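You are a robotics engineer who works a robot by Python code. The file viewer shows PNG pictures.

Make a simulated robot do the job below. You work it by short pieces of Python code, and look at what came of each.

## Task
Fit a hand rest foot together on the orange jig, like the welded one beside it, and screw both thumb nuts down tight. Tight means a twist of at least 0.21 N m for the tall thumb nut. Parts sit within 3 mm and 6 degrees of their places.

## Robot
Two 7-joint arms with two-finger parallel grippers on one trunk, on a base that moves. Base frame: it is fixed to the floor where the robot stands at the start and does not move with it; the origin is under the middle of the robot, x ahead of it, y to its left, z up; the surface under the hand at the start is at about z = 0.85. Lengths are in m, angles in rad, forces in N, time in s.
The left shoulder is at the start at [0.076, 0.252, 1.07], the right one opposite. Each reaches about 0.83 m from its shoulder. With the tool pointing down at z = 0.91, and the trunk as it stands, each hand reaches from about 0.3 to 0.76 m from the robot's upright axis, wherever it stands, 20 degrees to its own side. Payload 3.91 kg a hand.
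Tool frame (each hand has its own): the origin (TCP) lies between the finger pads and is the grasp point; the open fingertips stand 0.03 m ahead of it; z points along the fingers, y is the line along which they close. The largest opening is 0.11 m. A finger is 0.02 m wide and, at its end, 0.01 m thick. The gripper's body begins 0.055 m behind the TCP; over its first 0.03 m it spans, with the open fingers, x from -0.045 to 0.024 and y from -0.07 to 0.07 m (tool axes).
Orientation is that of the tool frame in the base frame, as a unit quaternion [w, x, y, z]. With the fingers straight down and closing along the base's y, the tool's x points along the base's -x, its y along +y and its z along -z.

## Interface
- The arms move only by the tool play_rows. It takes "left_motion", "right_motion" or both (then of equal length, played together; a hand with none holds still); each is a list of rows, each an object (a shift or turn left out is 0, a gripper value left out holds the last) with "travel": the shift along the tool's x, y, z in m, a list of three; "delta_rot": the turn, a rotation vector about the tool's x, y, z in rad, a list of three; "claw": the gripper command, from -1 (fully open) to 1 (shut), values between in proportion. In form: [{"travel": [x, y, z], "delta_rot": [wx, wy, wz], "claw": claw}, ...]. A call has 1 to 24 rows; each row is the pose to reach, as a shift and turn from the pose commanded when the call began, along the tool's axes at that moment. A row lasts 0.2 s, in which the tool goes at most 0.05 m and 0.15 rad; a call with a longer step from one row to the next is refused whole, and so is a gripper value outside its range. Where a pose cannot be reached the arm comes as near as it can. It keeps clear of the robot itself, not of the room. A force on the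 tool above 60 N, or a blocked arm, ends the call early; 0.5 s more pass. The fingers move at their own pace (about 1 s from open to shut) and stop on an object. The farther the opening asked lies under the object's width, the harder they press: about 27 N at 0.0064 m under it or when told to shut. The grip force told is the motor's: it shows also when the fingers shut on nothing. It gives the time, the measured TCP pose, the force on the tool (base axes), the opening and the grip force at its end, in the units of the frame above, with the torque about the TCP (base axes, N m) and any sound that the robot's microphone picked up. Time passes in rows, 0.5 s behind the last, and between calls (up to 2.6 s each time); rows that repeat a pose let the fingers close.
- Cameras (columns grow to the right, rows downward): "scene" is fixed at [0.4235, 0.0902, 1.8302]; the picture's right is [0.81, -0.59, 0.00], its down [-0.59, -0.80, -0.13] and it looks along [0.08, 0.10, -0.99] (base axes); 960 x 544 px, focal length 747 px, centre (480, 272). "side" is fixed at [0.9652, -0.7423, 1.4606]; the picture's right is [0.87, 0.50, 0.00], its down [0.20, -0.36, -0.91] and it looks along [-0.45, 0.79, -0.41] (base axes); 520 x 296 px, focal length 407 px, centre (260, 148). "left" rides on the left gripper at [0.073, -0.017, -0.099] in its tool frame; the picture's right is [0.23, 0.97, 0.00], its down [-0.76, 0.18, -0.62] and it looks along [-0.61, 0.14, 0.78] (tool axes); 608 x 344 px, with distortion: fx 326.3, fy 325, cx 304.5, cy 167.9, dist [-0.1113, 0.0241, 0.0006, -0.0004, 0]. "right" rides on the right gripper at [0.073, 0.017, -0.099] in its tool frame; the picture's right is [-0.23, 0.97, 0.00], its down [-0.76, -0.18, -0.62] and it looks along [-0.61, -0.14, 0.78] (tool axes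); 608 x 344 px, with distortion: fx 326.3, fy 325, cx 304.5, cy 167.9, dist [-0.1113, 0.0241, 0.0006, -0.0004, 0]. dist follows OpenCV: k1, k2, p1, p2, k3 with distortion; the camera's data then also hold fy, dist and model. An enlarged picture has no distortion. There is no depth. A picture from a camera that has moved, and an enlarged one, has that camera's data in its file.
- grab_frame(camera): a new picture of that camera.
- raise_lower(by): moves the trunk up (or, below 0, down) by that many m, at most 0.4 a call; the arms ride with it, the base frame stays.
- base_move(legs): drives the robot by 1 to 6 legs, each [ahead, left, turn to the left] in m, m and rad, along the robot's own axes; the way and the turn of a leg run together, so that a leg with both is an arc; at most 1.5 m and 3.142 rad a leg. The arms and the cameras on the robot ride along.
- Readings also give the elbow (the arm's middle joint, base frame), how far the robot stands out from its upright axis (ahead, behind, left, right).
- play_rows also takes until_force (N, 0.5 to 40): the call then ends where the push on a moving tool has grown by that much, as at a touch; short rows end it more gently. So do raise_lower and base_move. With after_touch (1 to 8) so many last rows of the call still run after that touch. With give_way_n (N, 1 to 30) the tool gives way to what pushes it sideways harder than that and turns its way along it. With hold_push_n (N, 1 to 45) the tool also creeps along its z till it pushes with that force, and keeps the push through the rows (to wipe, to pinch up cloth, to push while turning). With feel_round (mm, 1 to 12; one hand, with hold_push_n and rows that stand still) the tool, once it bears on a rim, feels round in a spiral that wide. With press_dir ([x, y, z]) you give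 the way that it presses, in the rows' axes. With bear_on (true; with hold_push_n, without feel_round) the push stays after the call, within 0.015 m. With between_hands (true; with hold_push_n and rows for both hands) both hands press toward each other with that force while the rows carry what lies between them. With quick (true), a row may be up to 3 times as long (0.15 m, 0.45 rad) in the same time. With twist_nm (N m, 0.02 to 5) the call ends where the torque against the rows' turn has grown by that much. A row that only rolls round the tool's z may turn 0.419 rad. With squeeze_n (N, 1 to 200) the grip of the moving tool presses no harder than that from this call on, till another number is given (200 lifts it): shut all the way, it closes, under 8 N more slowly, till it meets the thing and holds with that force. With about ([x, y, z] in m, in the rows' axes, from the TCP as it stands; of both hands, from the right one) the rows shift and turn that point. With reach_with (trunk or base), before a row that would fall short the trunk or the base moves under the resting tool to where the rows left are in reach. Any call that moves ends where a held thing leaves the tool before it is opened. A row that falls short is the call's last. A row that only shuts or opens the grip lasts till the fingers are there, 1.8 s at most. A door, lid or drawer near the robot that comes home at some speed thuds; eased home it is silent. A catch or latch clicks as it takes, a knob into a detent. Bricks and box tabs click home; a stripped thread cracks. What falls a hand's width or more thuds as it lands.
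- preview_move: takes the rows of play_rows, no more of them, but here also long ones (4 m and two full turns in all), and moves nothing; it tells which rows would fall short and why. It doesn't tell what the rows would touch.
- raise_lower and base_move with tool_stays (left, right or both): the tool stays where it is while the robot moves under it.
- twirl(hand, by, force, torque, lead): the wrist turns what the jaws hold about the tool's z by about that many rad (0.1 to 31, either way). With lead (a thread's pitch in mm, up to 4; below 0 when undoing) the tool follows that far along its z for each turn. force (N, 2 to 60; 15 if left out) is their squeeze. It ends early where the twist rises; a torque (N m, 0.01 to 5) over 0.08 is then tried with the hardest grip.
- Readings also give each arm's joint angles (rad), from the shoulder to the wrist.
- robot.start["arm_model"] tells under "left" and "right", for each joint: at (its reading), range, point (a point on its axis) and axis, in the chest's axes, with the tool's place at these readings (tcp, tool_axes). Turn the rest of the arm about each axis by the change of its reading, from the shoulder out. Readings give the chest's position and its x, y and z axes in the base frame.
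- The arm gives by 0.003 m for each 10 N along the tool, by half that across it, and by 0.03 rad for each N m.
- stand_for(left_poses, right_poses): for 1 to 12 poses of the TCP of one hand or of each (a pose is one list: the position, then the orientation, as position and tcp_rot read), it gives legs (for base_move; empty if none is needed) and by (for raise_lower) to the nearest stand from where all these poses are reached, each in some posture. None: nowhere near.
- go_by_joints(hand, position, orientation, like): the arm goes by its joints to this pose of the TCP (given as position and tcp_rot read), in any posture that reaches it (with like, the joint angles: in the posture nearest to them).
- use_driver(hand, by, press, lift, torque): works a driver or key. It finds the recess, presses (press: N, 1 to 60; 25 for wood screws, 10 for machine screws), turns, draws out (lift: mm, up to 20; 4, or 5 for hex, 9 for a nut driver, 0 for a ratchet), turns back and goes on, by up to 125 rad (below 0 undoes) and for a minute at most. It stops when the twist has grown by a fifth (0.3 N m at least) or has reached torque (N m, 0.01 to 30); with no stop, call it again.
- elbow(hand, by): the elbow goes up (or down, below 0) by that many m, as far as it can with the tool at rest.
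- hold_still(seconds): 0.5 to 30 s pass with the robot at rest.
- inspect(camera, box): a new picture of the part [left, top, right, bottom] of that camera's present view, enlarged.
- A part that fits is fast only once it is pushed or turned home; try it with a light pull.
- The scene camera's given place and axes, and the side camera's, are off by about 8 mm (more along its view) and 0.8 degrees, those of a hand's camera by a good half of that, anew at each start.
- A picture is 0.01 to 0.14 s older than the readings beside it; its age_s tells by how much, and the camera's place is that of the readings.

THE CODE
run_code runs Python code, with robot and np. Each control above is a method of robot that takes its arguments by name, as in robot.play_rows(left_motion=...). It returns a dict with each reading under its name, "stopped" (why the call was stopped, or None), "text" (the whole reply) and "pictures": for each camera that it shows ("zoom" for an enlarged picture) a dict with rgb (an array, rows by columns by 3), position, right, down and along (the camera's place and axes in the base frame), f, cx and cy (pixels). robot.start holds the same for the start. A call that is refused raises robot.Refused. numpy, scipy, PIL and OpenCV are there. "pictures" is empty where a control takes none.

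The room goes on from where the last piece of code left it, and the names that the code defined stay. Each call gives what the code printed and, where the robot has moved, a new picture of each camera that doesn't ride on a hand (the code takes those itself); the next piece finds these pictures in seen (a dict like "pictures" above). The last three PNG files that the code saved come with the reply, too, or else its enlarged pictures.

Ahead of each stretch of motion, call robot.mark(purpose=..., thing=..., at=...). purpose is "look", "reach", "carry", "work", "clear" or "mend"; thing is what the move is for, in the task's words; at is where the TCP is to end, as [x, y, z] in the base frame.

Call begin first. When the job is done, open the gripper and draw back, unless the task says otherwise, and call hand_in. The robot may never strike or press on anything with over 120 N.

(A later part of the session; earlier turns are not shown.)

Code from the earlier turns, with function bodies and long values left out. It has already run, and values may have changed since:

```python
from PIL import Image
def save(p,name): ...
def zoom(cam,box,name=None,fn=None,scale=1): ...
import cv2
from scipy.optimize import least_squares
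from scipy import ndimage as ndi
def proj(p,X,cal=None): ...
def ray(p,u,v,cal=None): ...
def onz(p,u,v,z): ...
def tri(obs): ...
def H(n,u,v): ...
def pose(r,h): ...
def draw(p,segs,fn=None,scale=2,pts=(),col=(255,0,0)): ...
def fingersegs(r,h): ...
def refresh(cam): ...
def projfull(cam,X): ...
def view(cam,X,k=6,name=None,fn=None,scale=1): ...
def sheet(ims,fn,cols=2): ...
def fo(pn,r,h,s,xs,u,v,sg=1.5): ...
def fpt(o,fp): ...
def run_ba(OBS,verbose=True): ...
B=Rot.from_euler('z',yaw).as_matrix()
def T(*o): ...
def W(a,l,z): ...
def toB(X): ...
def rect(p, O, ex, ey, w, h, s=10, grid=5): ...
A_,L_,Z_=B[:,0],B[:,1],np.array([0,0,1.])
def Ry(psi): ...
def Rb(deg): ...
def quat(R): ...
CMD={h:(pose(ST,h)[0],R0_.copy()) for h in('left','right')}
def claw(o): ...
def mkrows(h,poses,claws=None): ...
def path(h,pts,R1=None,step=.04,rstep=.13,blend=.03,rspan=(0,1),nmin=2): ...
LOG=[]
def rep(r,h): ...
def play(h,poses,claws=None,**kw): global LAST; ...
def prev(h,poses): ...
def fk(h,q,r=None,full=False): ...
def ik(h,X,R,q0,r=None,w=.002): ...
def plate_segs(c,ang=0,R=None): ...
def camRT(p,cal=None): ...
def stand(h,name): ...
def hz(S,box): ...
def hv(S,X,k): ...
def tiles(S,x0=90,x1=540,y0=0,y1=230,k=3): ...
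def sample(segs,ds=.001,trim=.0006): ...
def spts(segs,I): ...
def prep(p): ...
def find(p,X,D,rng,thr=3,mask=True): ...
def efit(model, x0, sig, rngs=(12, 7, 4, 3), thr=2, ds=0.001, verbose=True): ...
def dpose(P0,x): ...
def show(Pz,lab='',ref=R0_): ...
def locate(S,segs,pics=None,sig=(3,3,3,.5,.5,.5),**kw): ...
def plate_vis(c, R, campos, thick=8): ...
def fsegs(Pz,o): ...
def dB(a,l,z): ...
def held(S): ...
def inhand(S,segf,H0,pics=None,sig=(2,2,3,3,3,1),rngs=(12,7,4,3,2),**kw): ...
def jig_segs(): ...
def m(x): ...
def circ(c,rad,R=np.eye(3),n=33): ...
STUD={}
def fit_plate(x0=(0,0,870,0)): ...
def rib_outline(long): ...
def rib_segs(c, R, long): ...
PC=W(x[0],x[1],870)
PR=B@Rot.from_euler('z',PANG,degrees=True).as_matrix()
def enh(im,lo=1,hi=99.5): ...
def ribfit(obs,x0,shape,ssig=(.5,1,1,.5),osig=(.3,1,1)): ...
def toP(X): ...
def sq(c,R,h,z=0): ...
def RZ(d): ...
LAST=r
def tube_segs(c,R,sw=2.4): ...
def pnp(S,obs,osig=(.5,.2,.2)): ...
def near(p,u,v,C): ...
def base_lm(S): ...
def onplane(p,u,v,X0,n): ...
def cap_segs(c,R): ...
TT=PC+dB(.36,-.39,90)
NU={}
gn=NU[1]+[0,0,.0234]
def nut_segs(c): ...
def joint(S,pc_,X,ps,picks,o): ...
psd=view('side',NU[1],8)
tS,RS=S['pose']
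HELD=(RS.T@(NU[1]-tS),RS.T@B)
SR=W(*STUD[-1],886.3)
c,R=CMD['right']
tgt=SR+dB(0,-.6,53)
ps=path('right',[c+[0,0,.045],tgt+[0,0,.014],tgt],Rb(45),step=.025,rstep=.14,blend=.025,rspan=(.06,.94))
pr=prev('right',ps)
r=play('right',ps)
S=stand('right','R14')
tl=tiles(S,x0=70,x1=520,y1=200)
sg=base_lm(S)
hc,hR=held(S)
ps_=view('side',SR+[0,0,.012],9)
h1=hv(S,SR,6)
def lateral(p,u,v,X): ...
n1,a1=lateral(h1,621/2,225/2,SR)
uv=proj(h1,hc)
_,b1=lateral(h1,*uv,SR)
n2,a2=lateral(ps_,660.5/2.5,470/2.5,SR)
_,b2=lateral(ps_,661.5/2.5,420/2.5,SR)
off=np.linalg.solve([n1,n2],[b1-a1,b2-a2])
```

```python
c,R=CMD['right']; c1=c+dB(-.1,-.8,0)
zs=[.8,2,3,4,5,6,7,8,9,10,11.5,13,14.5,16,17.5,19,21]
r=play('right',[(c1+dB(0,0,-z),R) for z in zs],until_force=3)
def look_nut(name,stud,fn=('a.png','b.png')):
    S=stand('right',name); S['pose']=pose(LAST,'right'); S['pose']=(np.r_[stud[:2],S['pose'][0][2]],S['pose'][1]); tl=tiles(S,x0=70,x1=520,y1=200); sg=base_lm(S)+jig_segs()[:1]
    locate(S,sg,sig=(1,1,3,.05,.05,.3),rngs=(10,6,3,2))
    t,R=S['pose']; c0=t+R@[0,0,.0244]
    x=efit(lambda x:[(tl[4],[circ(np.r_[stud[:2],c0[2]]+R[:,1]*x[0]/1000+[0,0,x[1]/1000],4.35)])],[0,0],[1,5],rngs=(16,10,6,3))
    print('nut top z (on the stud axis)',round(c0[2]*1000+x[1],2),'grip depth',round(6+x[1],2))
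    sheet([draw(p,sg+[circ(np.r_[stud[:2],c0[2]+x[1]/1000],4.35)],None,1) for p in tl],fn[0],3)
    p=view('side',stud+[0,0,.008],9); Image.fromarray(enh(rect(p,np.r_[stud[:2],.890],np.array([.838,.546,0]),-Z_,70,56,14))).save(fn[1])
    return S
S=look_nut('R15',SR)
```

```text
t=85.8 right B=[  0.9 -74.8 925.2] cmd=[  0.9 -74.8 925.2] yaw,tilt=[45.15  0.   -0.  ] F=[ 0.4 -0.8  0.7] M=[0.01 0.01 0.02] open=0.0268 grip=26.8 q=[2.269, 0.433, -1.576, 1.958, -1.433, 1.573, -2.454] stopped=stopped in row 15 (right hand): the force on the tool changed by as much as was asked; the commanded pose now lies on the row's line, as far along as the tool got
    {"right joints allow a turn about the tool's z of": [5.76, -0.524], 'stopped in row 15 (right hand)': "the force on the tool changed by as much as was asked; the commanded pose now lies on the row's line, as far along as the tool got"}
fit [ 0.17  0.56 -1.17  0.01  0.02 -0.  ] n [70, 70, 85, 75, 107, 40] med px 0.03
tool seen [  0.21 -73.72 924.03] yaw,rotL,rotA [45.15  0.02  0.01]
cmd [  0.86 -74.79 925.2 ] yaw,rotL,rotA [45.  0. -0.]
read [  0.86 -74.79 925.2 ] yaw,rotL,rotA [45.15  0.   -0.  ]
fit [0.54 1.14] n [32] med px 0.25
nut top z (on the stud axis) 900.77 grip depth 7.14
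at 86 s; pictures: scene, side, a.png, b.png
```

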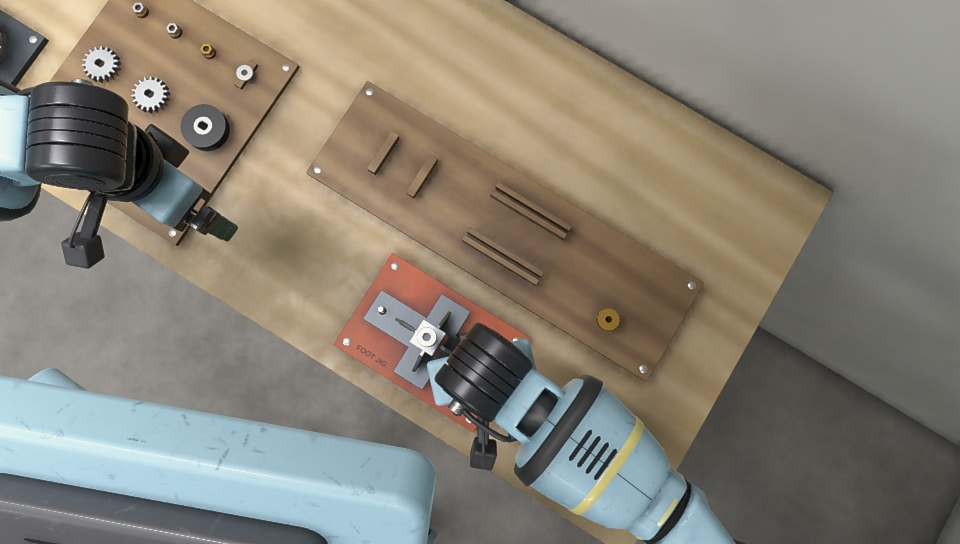

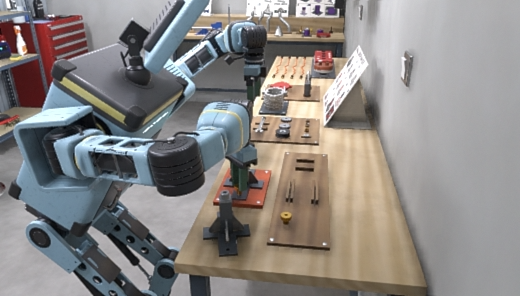

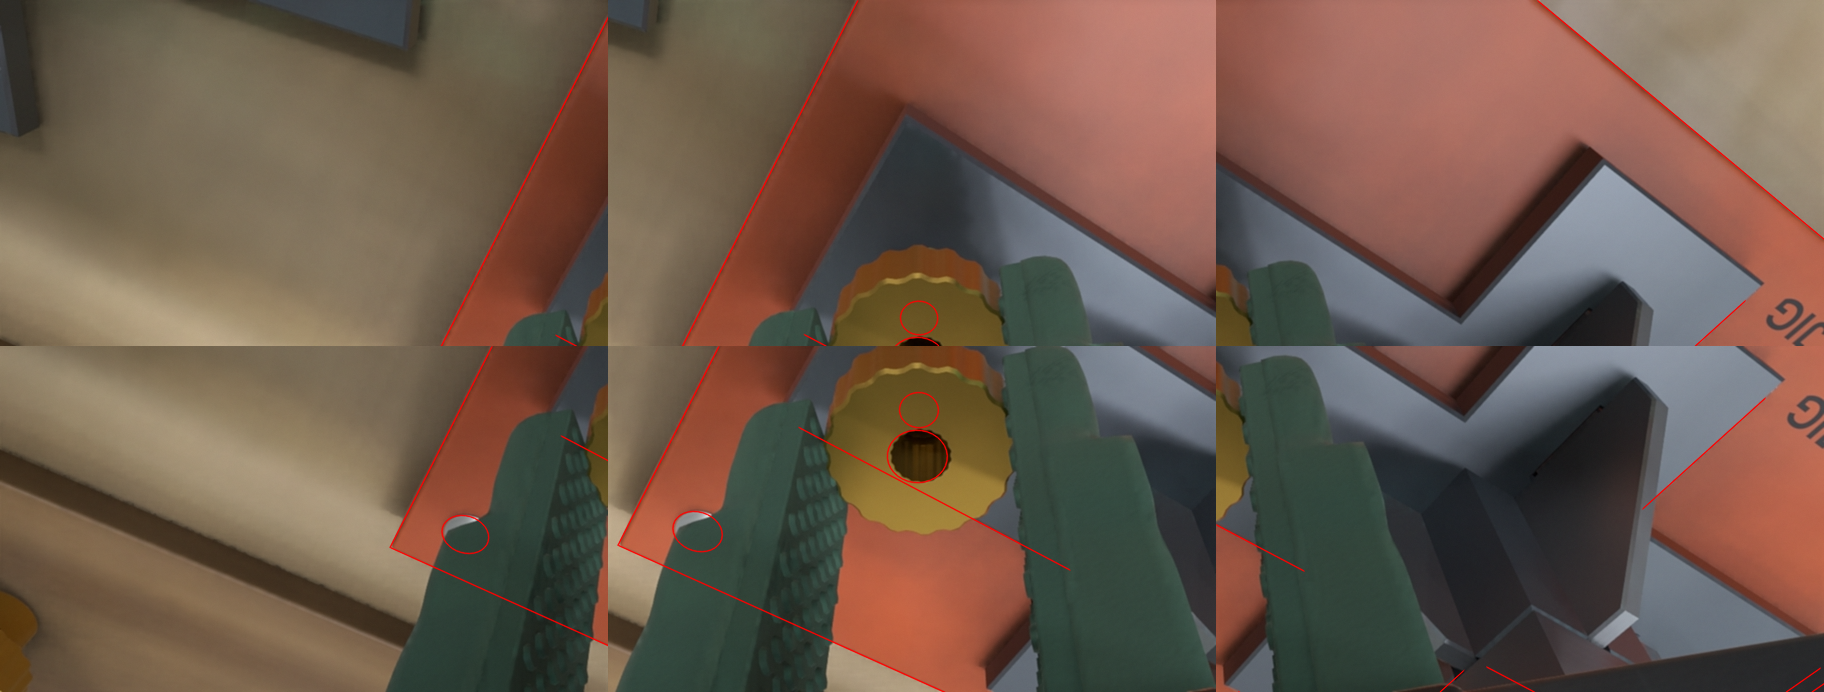

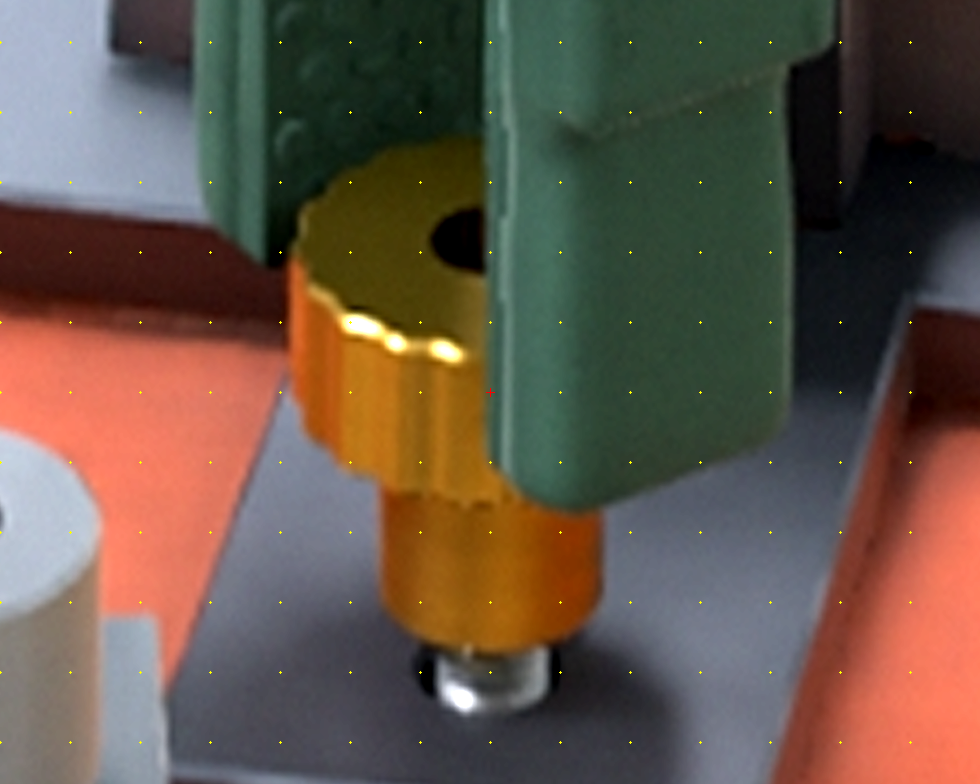

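```python
def body_segs(Pz,hx=24,hy=55,z=-55):
    t,R=Pz; return [np.array([[hx,hy,zz],[hx,-hy,zz],[-hx,-hy,zz],[-hx,hy,zz],[hx,hy,zz]])/1000@R.T+t for zz in(z,)]
S['pose']=(W(.1,-74.1,924.7),S['pose'][1])
CT=TT+[0,0,.021]
p=view('side',W(0,-50,975),6); draw(p,body_segs(S['pose'])+[circ(CT,11)],'a.png',2.5)
p=view('scene',W(0,-40,980),6); draw(p,body_segs(S['pose'])+[circ(CT,11),circ(np.r_[SR[:2],CT[2]],60,n=100)],'b.png',1.4)
p=view('scene',pose(LAST,'left')[0]+[0,0,.06],4); draw(p,body_segs(pose(LAST,'left')),'c.png',1.2);
```

```text
at 86 s; pictures: a.png, b.png, c.png
```

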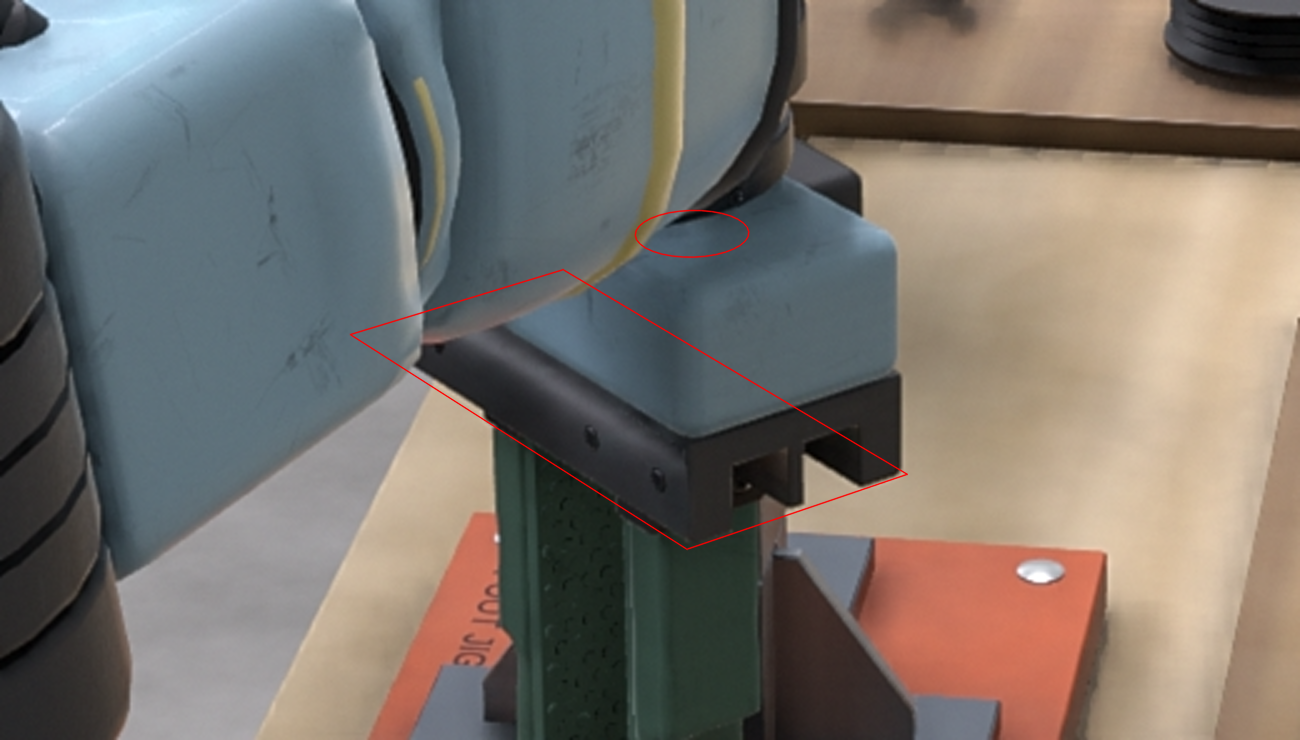

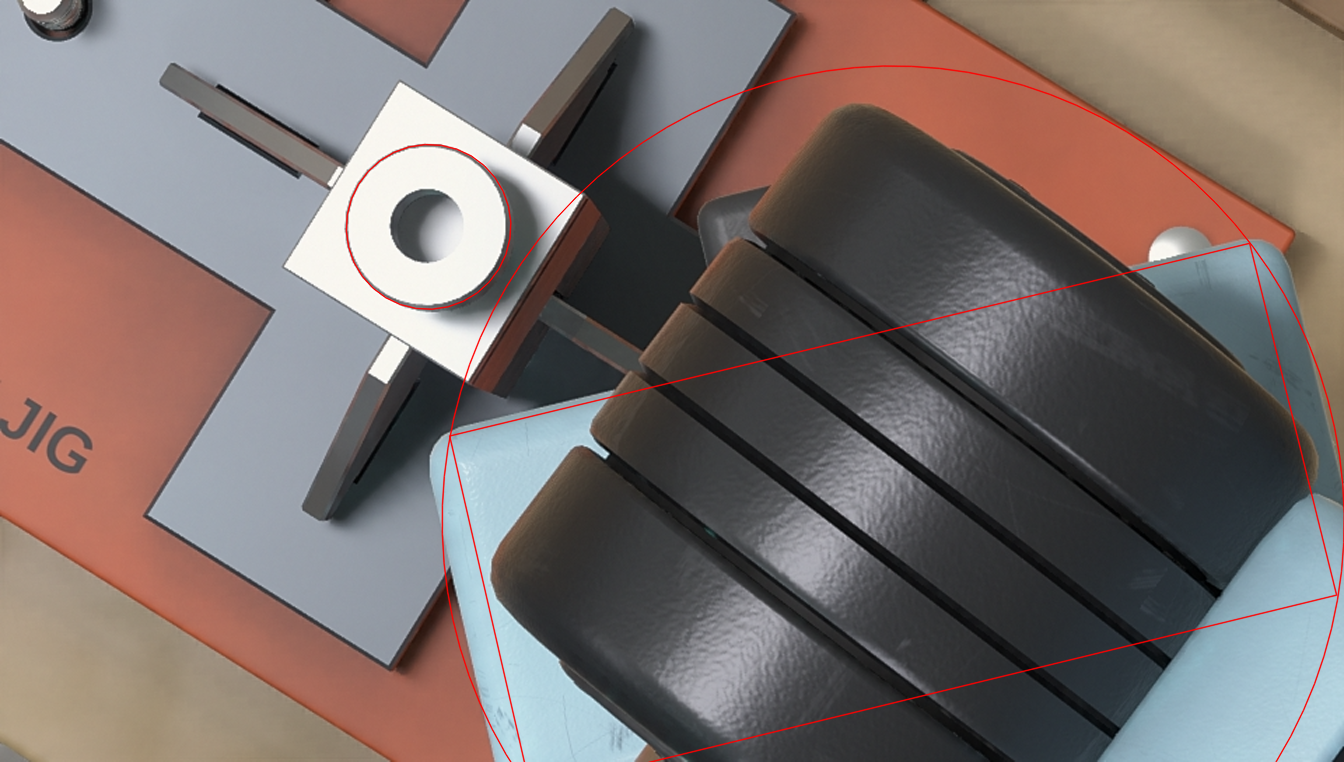

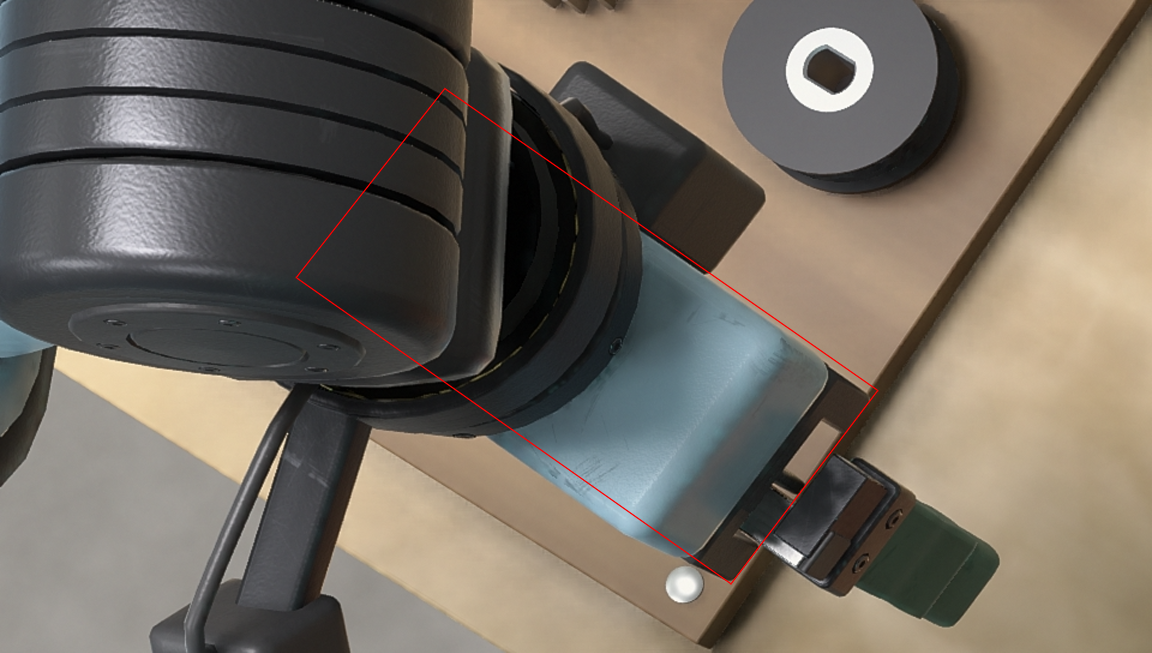

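```python
def raw(r,h='right'):
    global LAST
    LAST=r; LOG.append(r); CMD[h]=pose(r,h); rep(r,h); return r
robot.mark(purpose='work',thing='first thumb nut: screw it down tight',at=np.r_[SR[:2],.919].tolist())
rows=[{'delta_rot':[0,0,a]} for a in np.radians([8,24,42,60,78,90])]
r=raw(robot.play_rows(right_motion=rows,hold_push_n=3,twist_nm=.2))
if not r['stopped']:
    r=raw(robot.twirl(hand='right',by=4.0,force=15,lead=1.25)); print(r['text'][-500:])
S=look_nut('R16',SR)
```

```text
t=87.5 right B=[  0.8 -74.6 924.9] cmd=[  0.8 -74.6 924.9] yaw,tilt=[-44.91   0.    -0.  ] F=[-1.   0.5  3.5] M=[-0.02  0.02  0.03] open=0.0268 grip=27.6 q=[2.295, 0.431, -1.606, 1.957, -1.417, 1.546, -0.888] stopped=None
    {"right joints allow a turn about the tool's z of": [4.189, -2.094]}
t=98.1 right B=[ -0.3 -74.4 924. ] cmd=[ -0.3 -74.4 924. ] yaw,tilt=[-93.04  -0.03   0.16] F=[-0.2  0.3  0. ] M=[ 0.03  0.02 -0.01] open=0.0425 grip=0.1 q=[2.211, 0.431, -1.518, 1.958, -1.466, 1.623, -0.037] stopped=None
    {'left_mean force': [0.27, -0.07, 0.05], 'right_mean force': [0.14, 0.23, -0.33], 'fingers rolled': 3.997, 'strokes': 3}
 0.23, -0.33]
right_torque: [0.02, 0.03, -0.01]
right_opening: 0.0425
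right_gripper_force: 0.1
right_joint angles: [2.211, 0.431, -1.518, 1.958, -1.466, 1.623, -0.037]
right_elbow: [0.4853, -0.2195, 1.0954]
trunk travel left (down, up): [-0.33, 0.184]
robot x, y, heading: [-0.002, -0.0036, 0.323]
stands out: [0.488, 0.31, 0.611, 0.423]
chest position: [0.0566, 0.0185, 1.0772]
chest axes: [[0.804, 0.2714, -0.5291], [-0.3198, 0.9475, 0.0], [0.5013, 0.1692, 0.8485]]
fingers rolled: 3.997
strokes: 3
fit [-1.13  0.1  -1.05 -0.   -0.59  0.24] n [94, 66, 111, 87, 74, 74] med px 0.43
tool seen [ -1.09 -74.17 922.95] yaw,rotL,rotA [-92.8   -0.62   0.16]
cmd [ -0.29 -74.44 924.  ] yaw,rotL,rotA [-93.04  -0.03   0.16]
read [ -0.29 -74.44 924.  ] yaw,rotL,rotA [-93.04  -0.03   0.16]
fit [-0.85 -0.13] n [32] med px 0.37
nut top z (on the stud axis) 898.42 grip depth 5.87
at 98 s; pictures: scene, side, a.png, b.png
```

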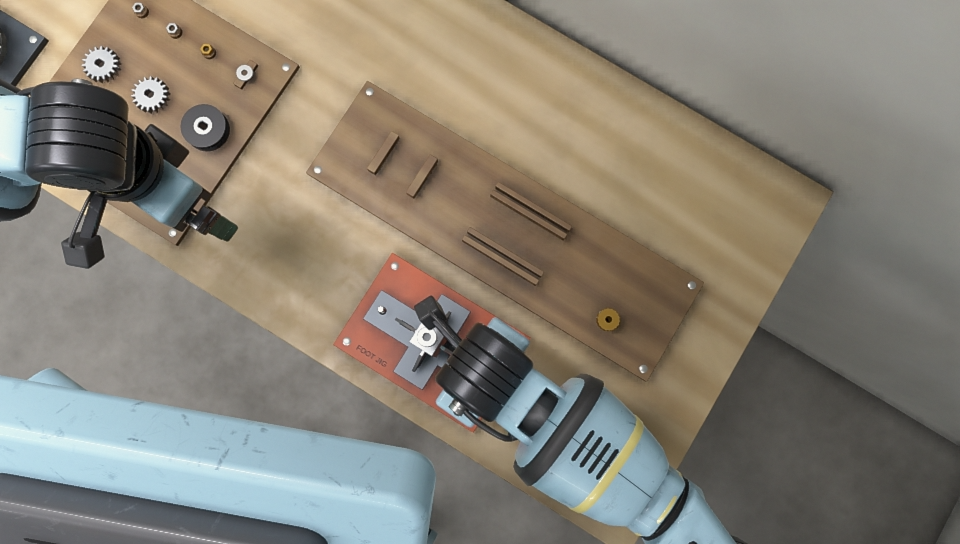

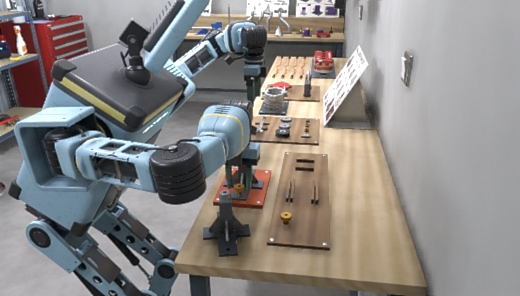

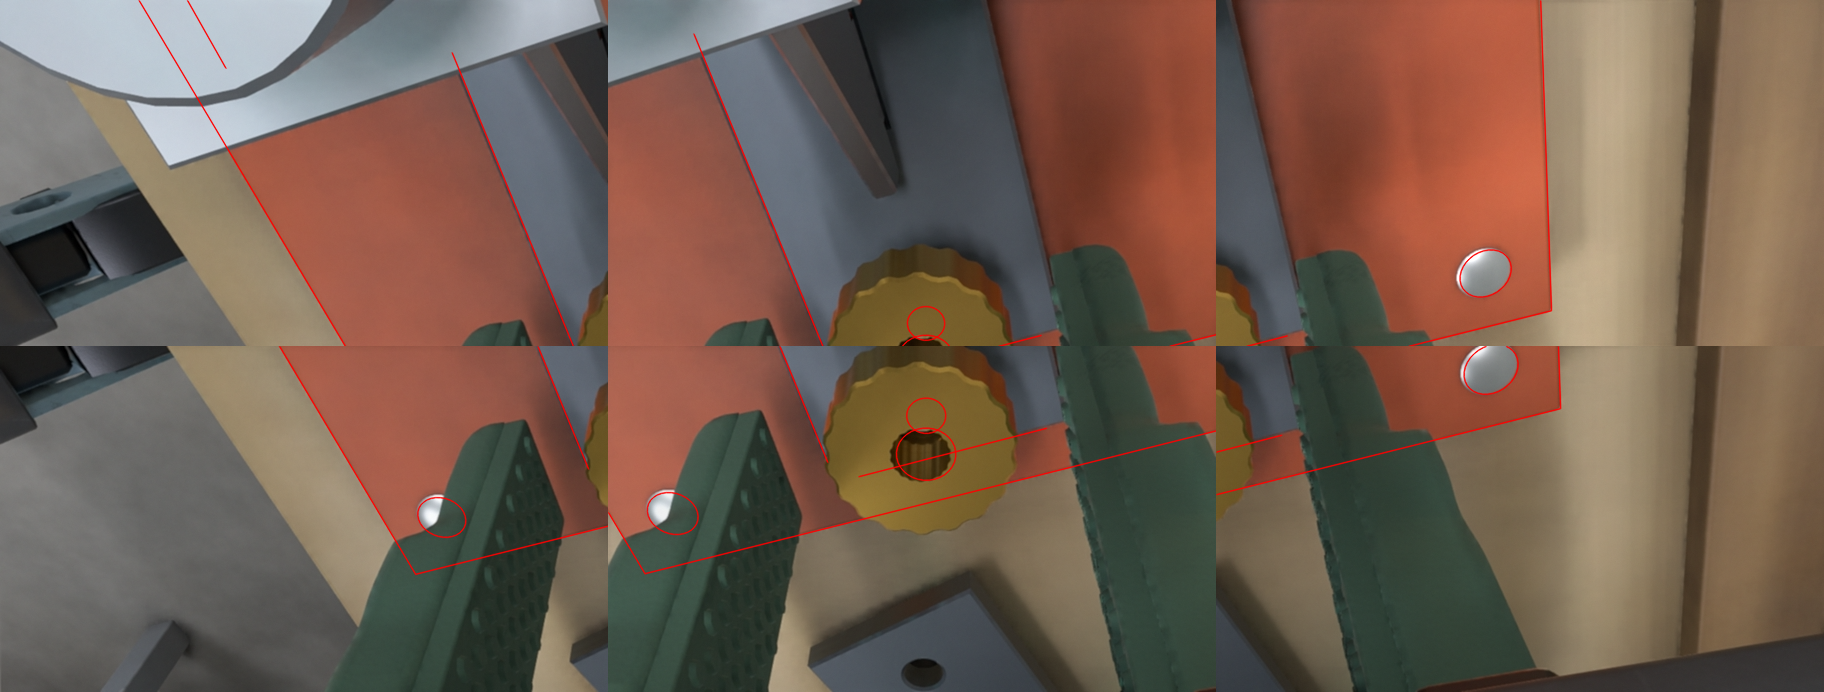

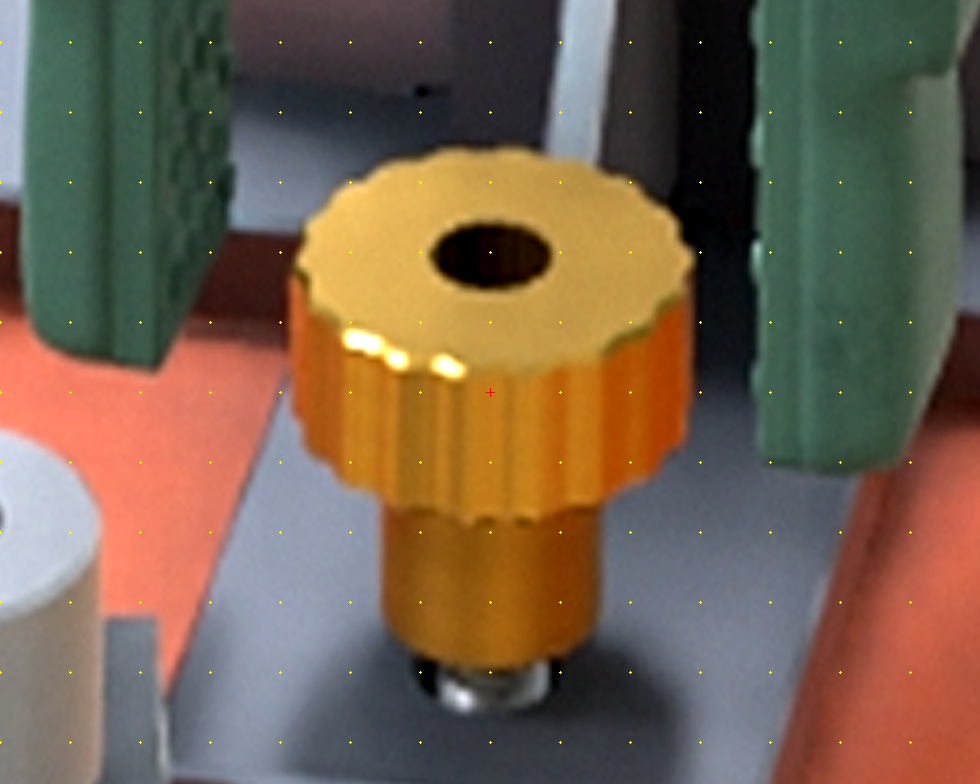

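```python
rows=[{'delta_rot':[0,0,-a],'claw':claw(.036)} for a in np.radians([14,36,48])]
r=raw(robot.play_rows(right_motion=rows))
r=raw(robot.twirl(hand='right',by=28,force=15,torque=.33,lead=1.25)); print(r['text'][-300:])
p=view('side',SR+[0,0,.008],9); Image.fromarray(enh(rect(p,np.r_[SR[:2],.890],np.array([.838,.546,0]),-Z_,70,56,14))).save('b.png')
save(refresh('right'),'a.png')
```

```text
t=99.2 right B=[  0.  -72.8 924.3] cmd=[  0.  -72.8 924.3] yaw,tilt=[-45.02  -0.06   0.1 ] F=[-0.3 -0.2  0.7] M=[ 0.04 -0.01 -0.04] open=0.0365 grip=0.0 q=[2.176, 0.428, -1.477, 1.958, -1.487, 1.658, -0.871] stopped=None
    {"right joints allow a turn about the tool's z of": [3.84, -2.094]}
t=156.2 right B=[  0.2 -75.  926.4] cmd=[  0.2 -75.  926.4] yaw,tilt=[114.61  -0.32   0.01] F=[ 0.2 -0.3  1.2] M=[0.01 0.03 0.03] open=0.0636 grip=0.1 q=[2.061, 0.41, -1.34, 1.958, -1.555, 1.782, 2.634] stopped=None
    {'left_mean force': [-0.05, 0.07, 0.32], 'right_mean force': [-0.12, -0.28, 0.08], 'fingers rolled': 16.72, 'strokes': 10}
054]
trunk travel left (down, up): [-0.33, 0.185]
robot x, y, heading: [-0.002, -0.0036, 0.323]
stands out: [0.492, 0.311, 0.611, 0.422]
chest position: [0.0558, 0.0199, 1.0778]
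chest axes: [[0.8036, 0.2712, -0.5298], [-0.3198, 0.9475, 0.0], [0.502, 0.1694, 0.8481]]
fingers rolled: 16.72
strokes: 10
at 156 s; pictures: scene, side, b.png, a.png
```

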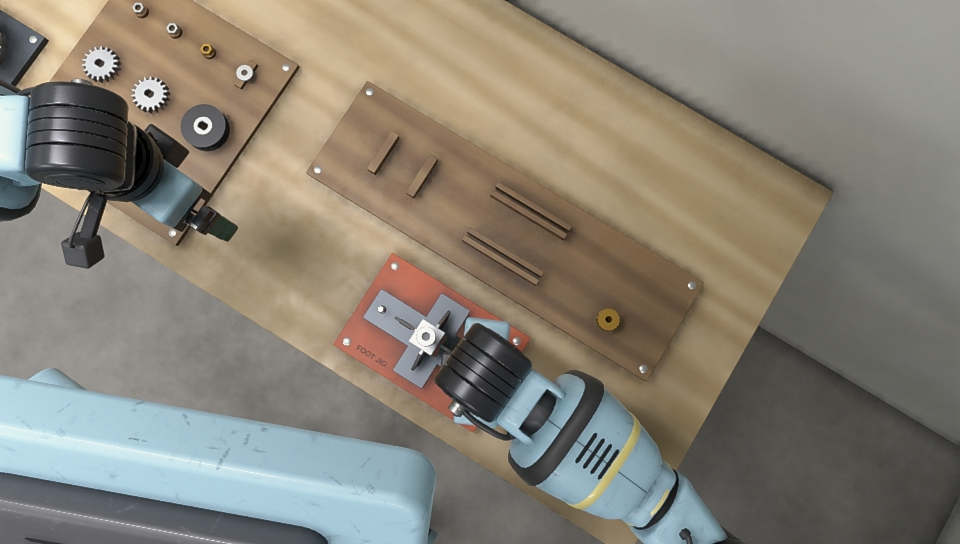

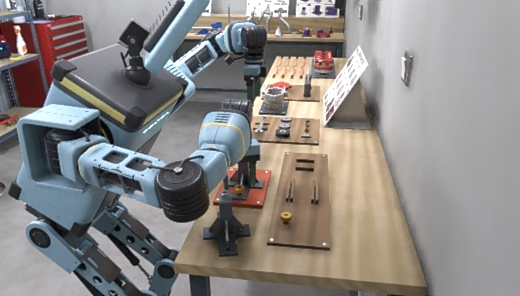

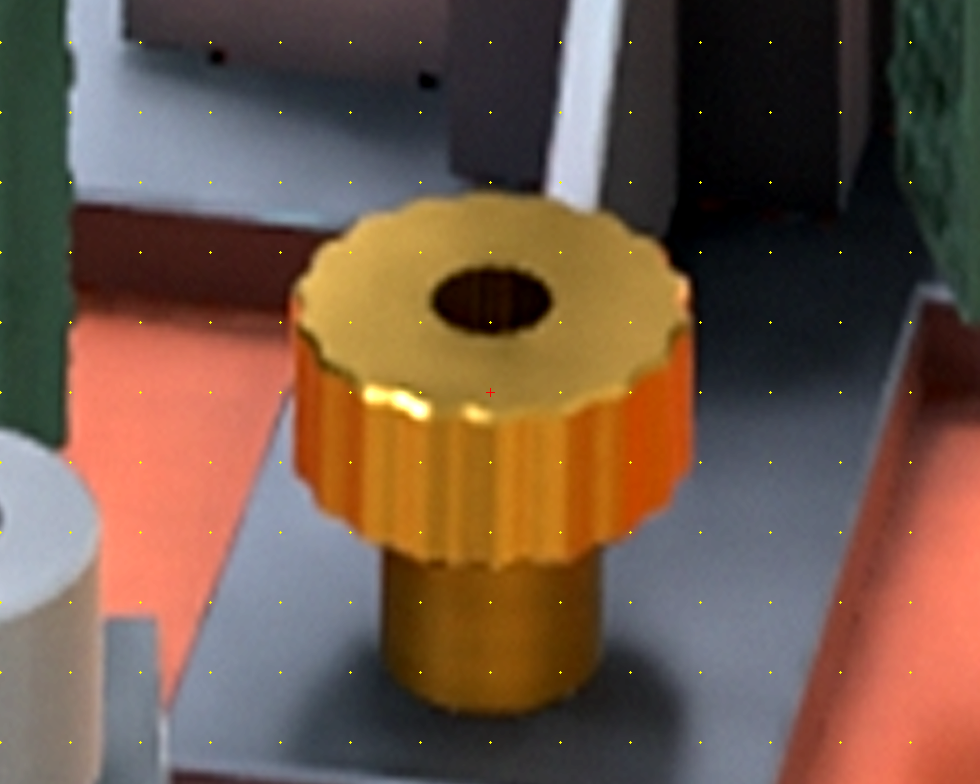

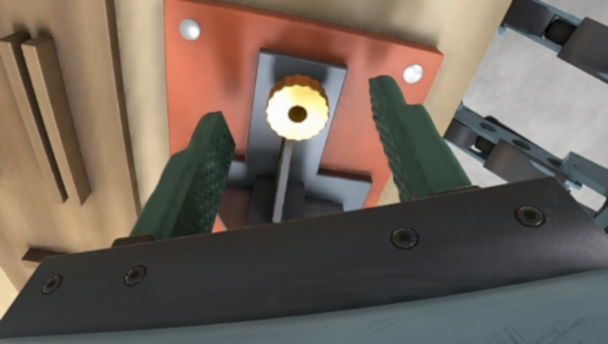

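```python
print(r['text']); print([k for k in r.keys()])
p=view('scene',W(0,0,910),4); draw(p,plate_segs(PC,R=PR)+[circ(CT,11)],'a.png',1.5)
x=efit(lambda x:[(p,plate_segs(W(x[0],x[1],870),np.radians(x[2])))],[0,0.3,0],[2,2,2],rngs=(6,3,2))
p=view('side',W(0,-30,905),5); draw(p,[],'b.png',2.5)
S=stand('right','R17'); tl=tiles(S,x0=70,x1=520,y1=220); sheet([enh(p['rgb']) for p in tl],'c.png',3)
```

```text
time_s: 156.2
left_position: [0.2802, 0.4205, 1.0603]
left_tcp_rot: [0.0, -0.162, 0.987, 0.001]
left_wrist_force: [-0.4, 0.2, -0.4]
left_mean force: [-0.05, 0.07, 0.32]
left_torque: [-0.01, 0.0, 0.02]
left_opening: 0.1096
left_gripper_force: 0.0
left_joint angles: [-0.239, 2.026, 1.264, 2.082, 2.049, -1.756, 0.958]
left_elbow: [0.023, 0.5759, 1.182]
right_position: [0.428, 0.0821, 0.9264]
right_tcp_rot: [-0.002, 0.928, -0.373, 0.002]
right_wrist_force: [0.3, -0.2, 1.2]
right_mean force: [-0.12, -0.28, 0.08]
right_torque: [0.0, 0.03, 0.03]
right_opening: 0.0636
right_gripper_force: 0.1
right_joint angles: [2.061, 0.41, -1.34, 1.958, -1.555, 1.782, 2.634]
right_elbow: [0.4881, -0.2124, 1.054]
trunk travel left (down, up): [-0.33, 0.185]
robot x, y, heading: [-0.002, -0.0036, 0.323]
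stands out: [0.492, 0.311, 0.611, 0.422]
chest position: [0.0558, 0.0199, 1.0778]
chest axes: [[0.8036, 0.2712, -0.5298], [-0.3198, 0.9475, 0.0], [0.502, 0.1694, 0.8481]]
fingers rolled: 16.72
strokes: 10
['stopped', 'text', 'time_s', 'left_position', 'left_tcp_rot', 'left_wrist_force', 'left_mean force', 'left_torque', 'left_opening', 'left_gripper_force', 'left_joint angles', 'left_elbow', 'right_position', 'right_tcp_rot', 'right_wrist_force', 'right_mean force', 'right_torque', 'right_opening', 'right_gripper_force', 'right_joint angles', 'right_elbow', 'trunk travel left (down, up)', 'robot x, y, heading', 'stands out', 'chest position', 'chest axes', 'fingers rolled', 'strokes', 'pictures']
fit [ 0.6   0.17 -0.22] n [661] med px 0.51
at 156 s; pictures: a.png, b.png, c.png
```

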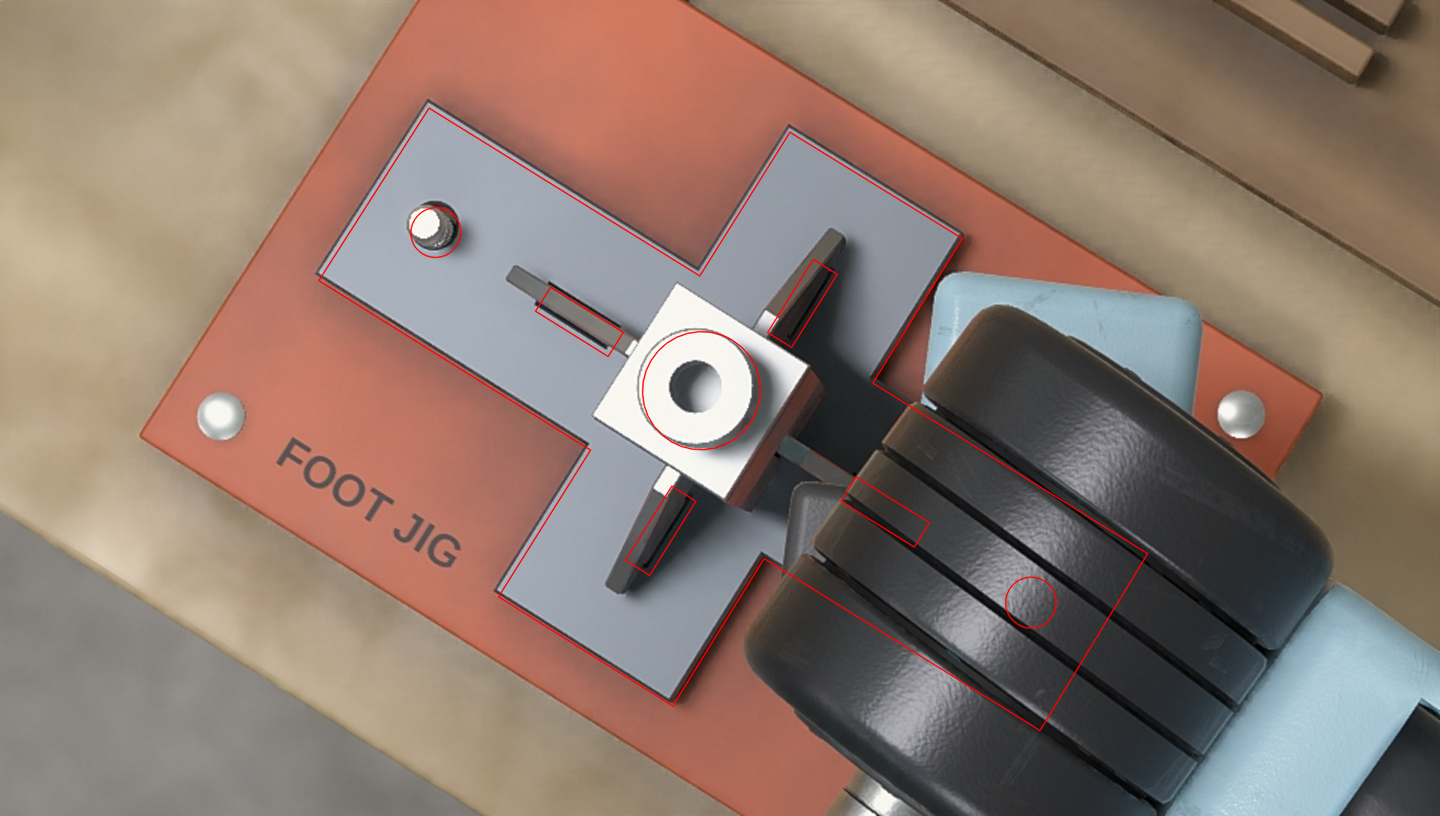

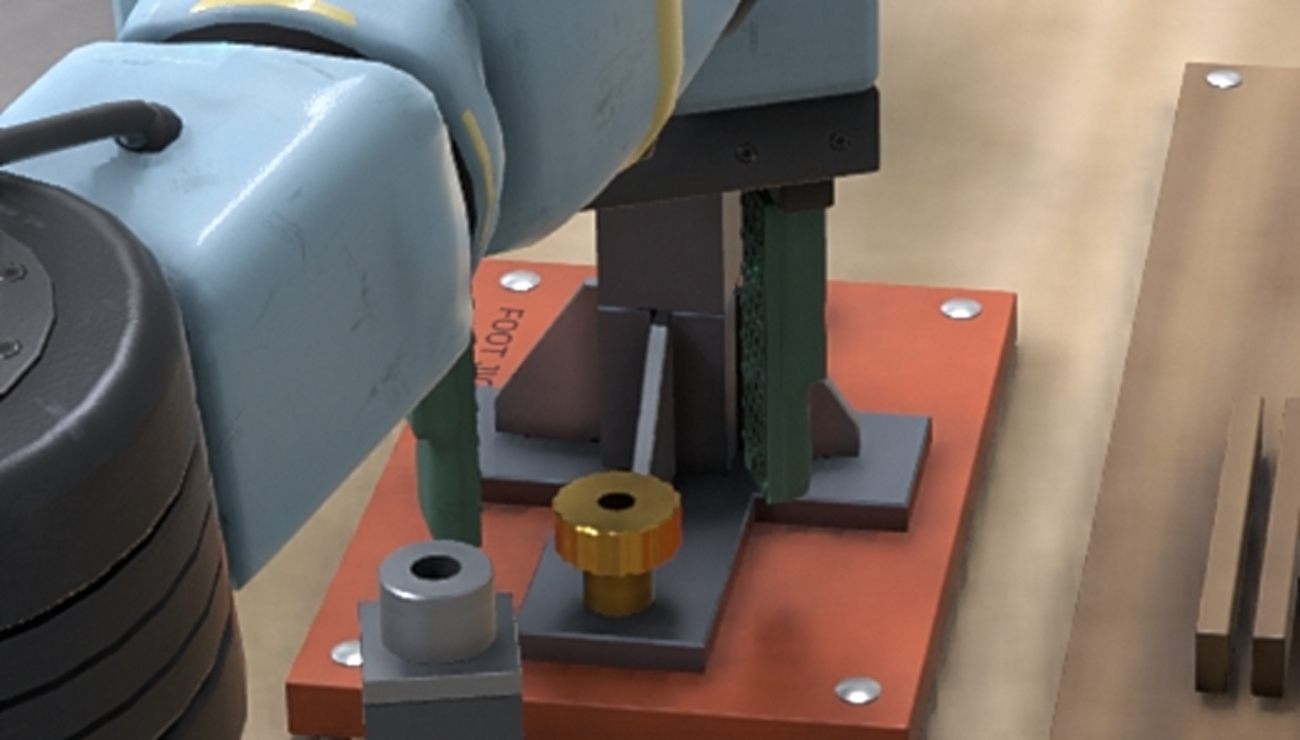

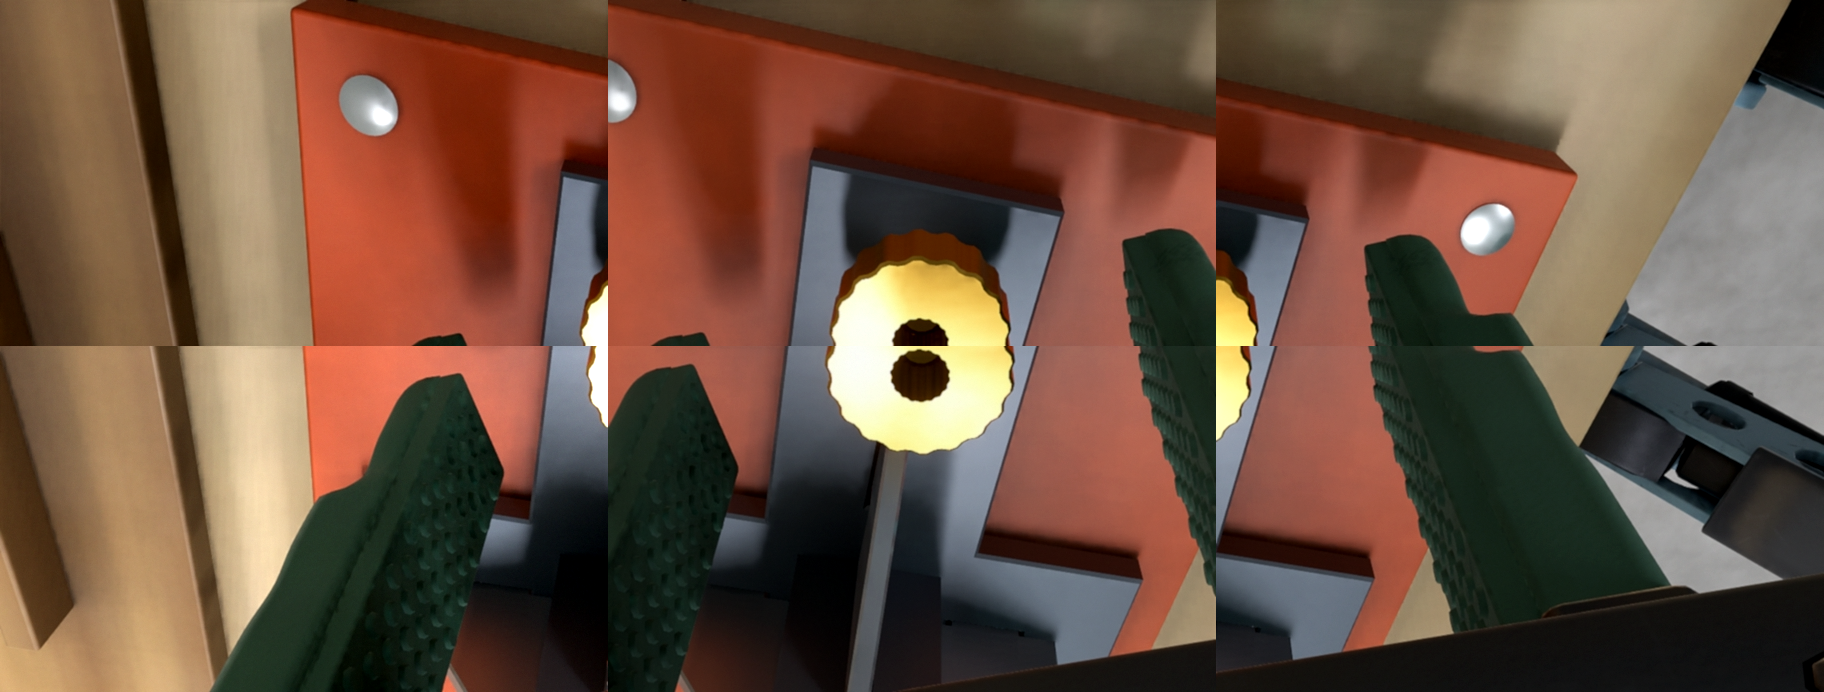

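```python
PC=W(x[0],x[1],870); PANG=x[2]; PR=RZ(PANG)
def nut_in_tool():
    S=stand('right','tmp'); S['pose']=(np.zeros(3),np.eye(3)); p=hz(S,[225,62,377,148])
    g=cv2.GaussianBlur(p['rgb'].astype(np.float32),(0,0),2)[...,1]; best=None
    for z in np.arange(16,38,.25):
        for y in np.arange(-1.5,1.6,.5):
            c=np.array([0,y,z])/1000; a=proj(p,circ(c,3.8)); b=proj(p,circ(c,5))
            s=ndi.map_coordinates(g,b.T[::-1],order=1,mode='nearest').mean()-ndi.map_coordinates(g,a.T[::-1],order=1,mode='nearest').mean()
            if best is None or s>best[0]: best=(s,y,z)
    x=efit(lambda x:[(p,[circ(np.array([0,x[0],x[1]])/1000,4.35)])],best[1:],[2,3],rngs=(5,3),verbose=False)
    draw(p,[circ(np.array([0,x[0],x[1]])/1000,4.35)],'a.png',1.5); print('nut top in tool y,z',x.round(2),'depth',round(30.4-x[1],1)); return x
x=nut_in_tool(); dz=x[1]-22.4; print(dz); assert 5<dz<11
robot.mark(purpose='work',thing='first thumb nut: screw it down tight',at=np.r_[SR[:2],.9175].tolist())
tot=245.4-42
angs=[10,30,52,74,96,118,140,162,182,196,tot]; zs=[-1.5,-3,-3,-3,-3,-2,.1*dz,.45*dz,.75*dz,.93*dz,dz]
rows=[{'travel':[0,0,z/1000],'delta_rot':[0,0,-np.radians(a)],'claw':claw(.035)} for a,z in zip(angs,zs)]
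rows=[{'travel':[0,0,-.001],'claw':claw(.035)},{'travel':[0,0,-.0015],'delta_rot':[0,0,-.04],'claw':claw(.035)}]+rows
try:
    r=raw(robot.play_rows(right_motion=rows))
    x=nut_in_tool()
except robot.Refused as e: print('refused',e)
def side_nut(stud,fn='b.png'):
    p=view('side',stud+[0,0,.008],9); Image.fromarray(enh(rect(p,np.r_[stud[:2],.890],np.array([.838,.546,0]),-Z_,70,56,14))).save(fn)
side_nut(SR)
```

```text
nut top in tool y,z [-0.06 29.99] depth 0.4
7.588857869163
refused row 9 steps farther than a row can; nothing moved
at 156 s; pictures: scene, side, a.png, b.png
```

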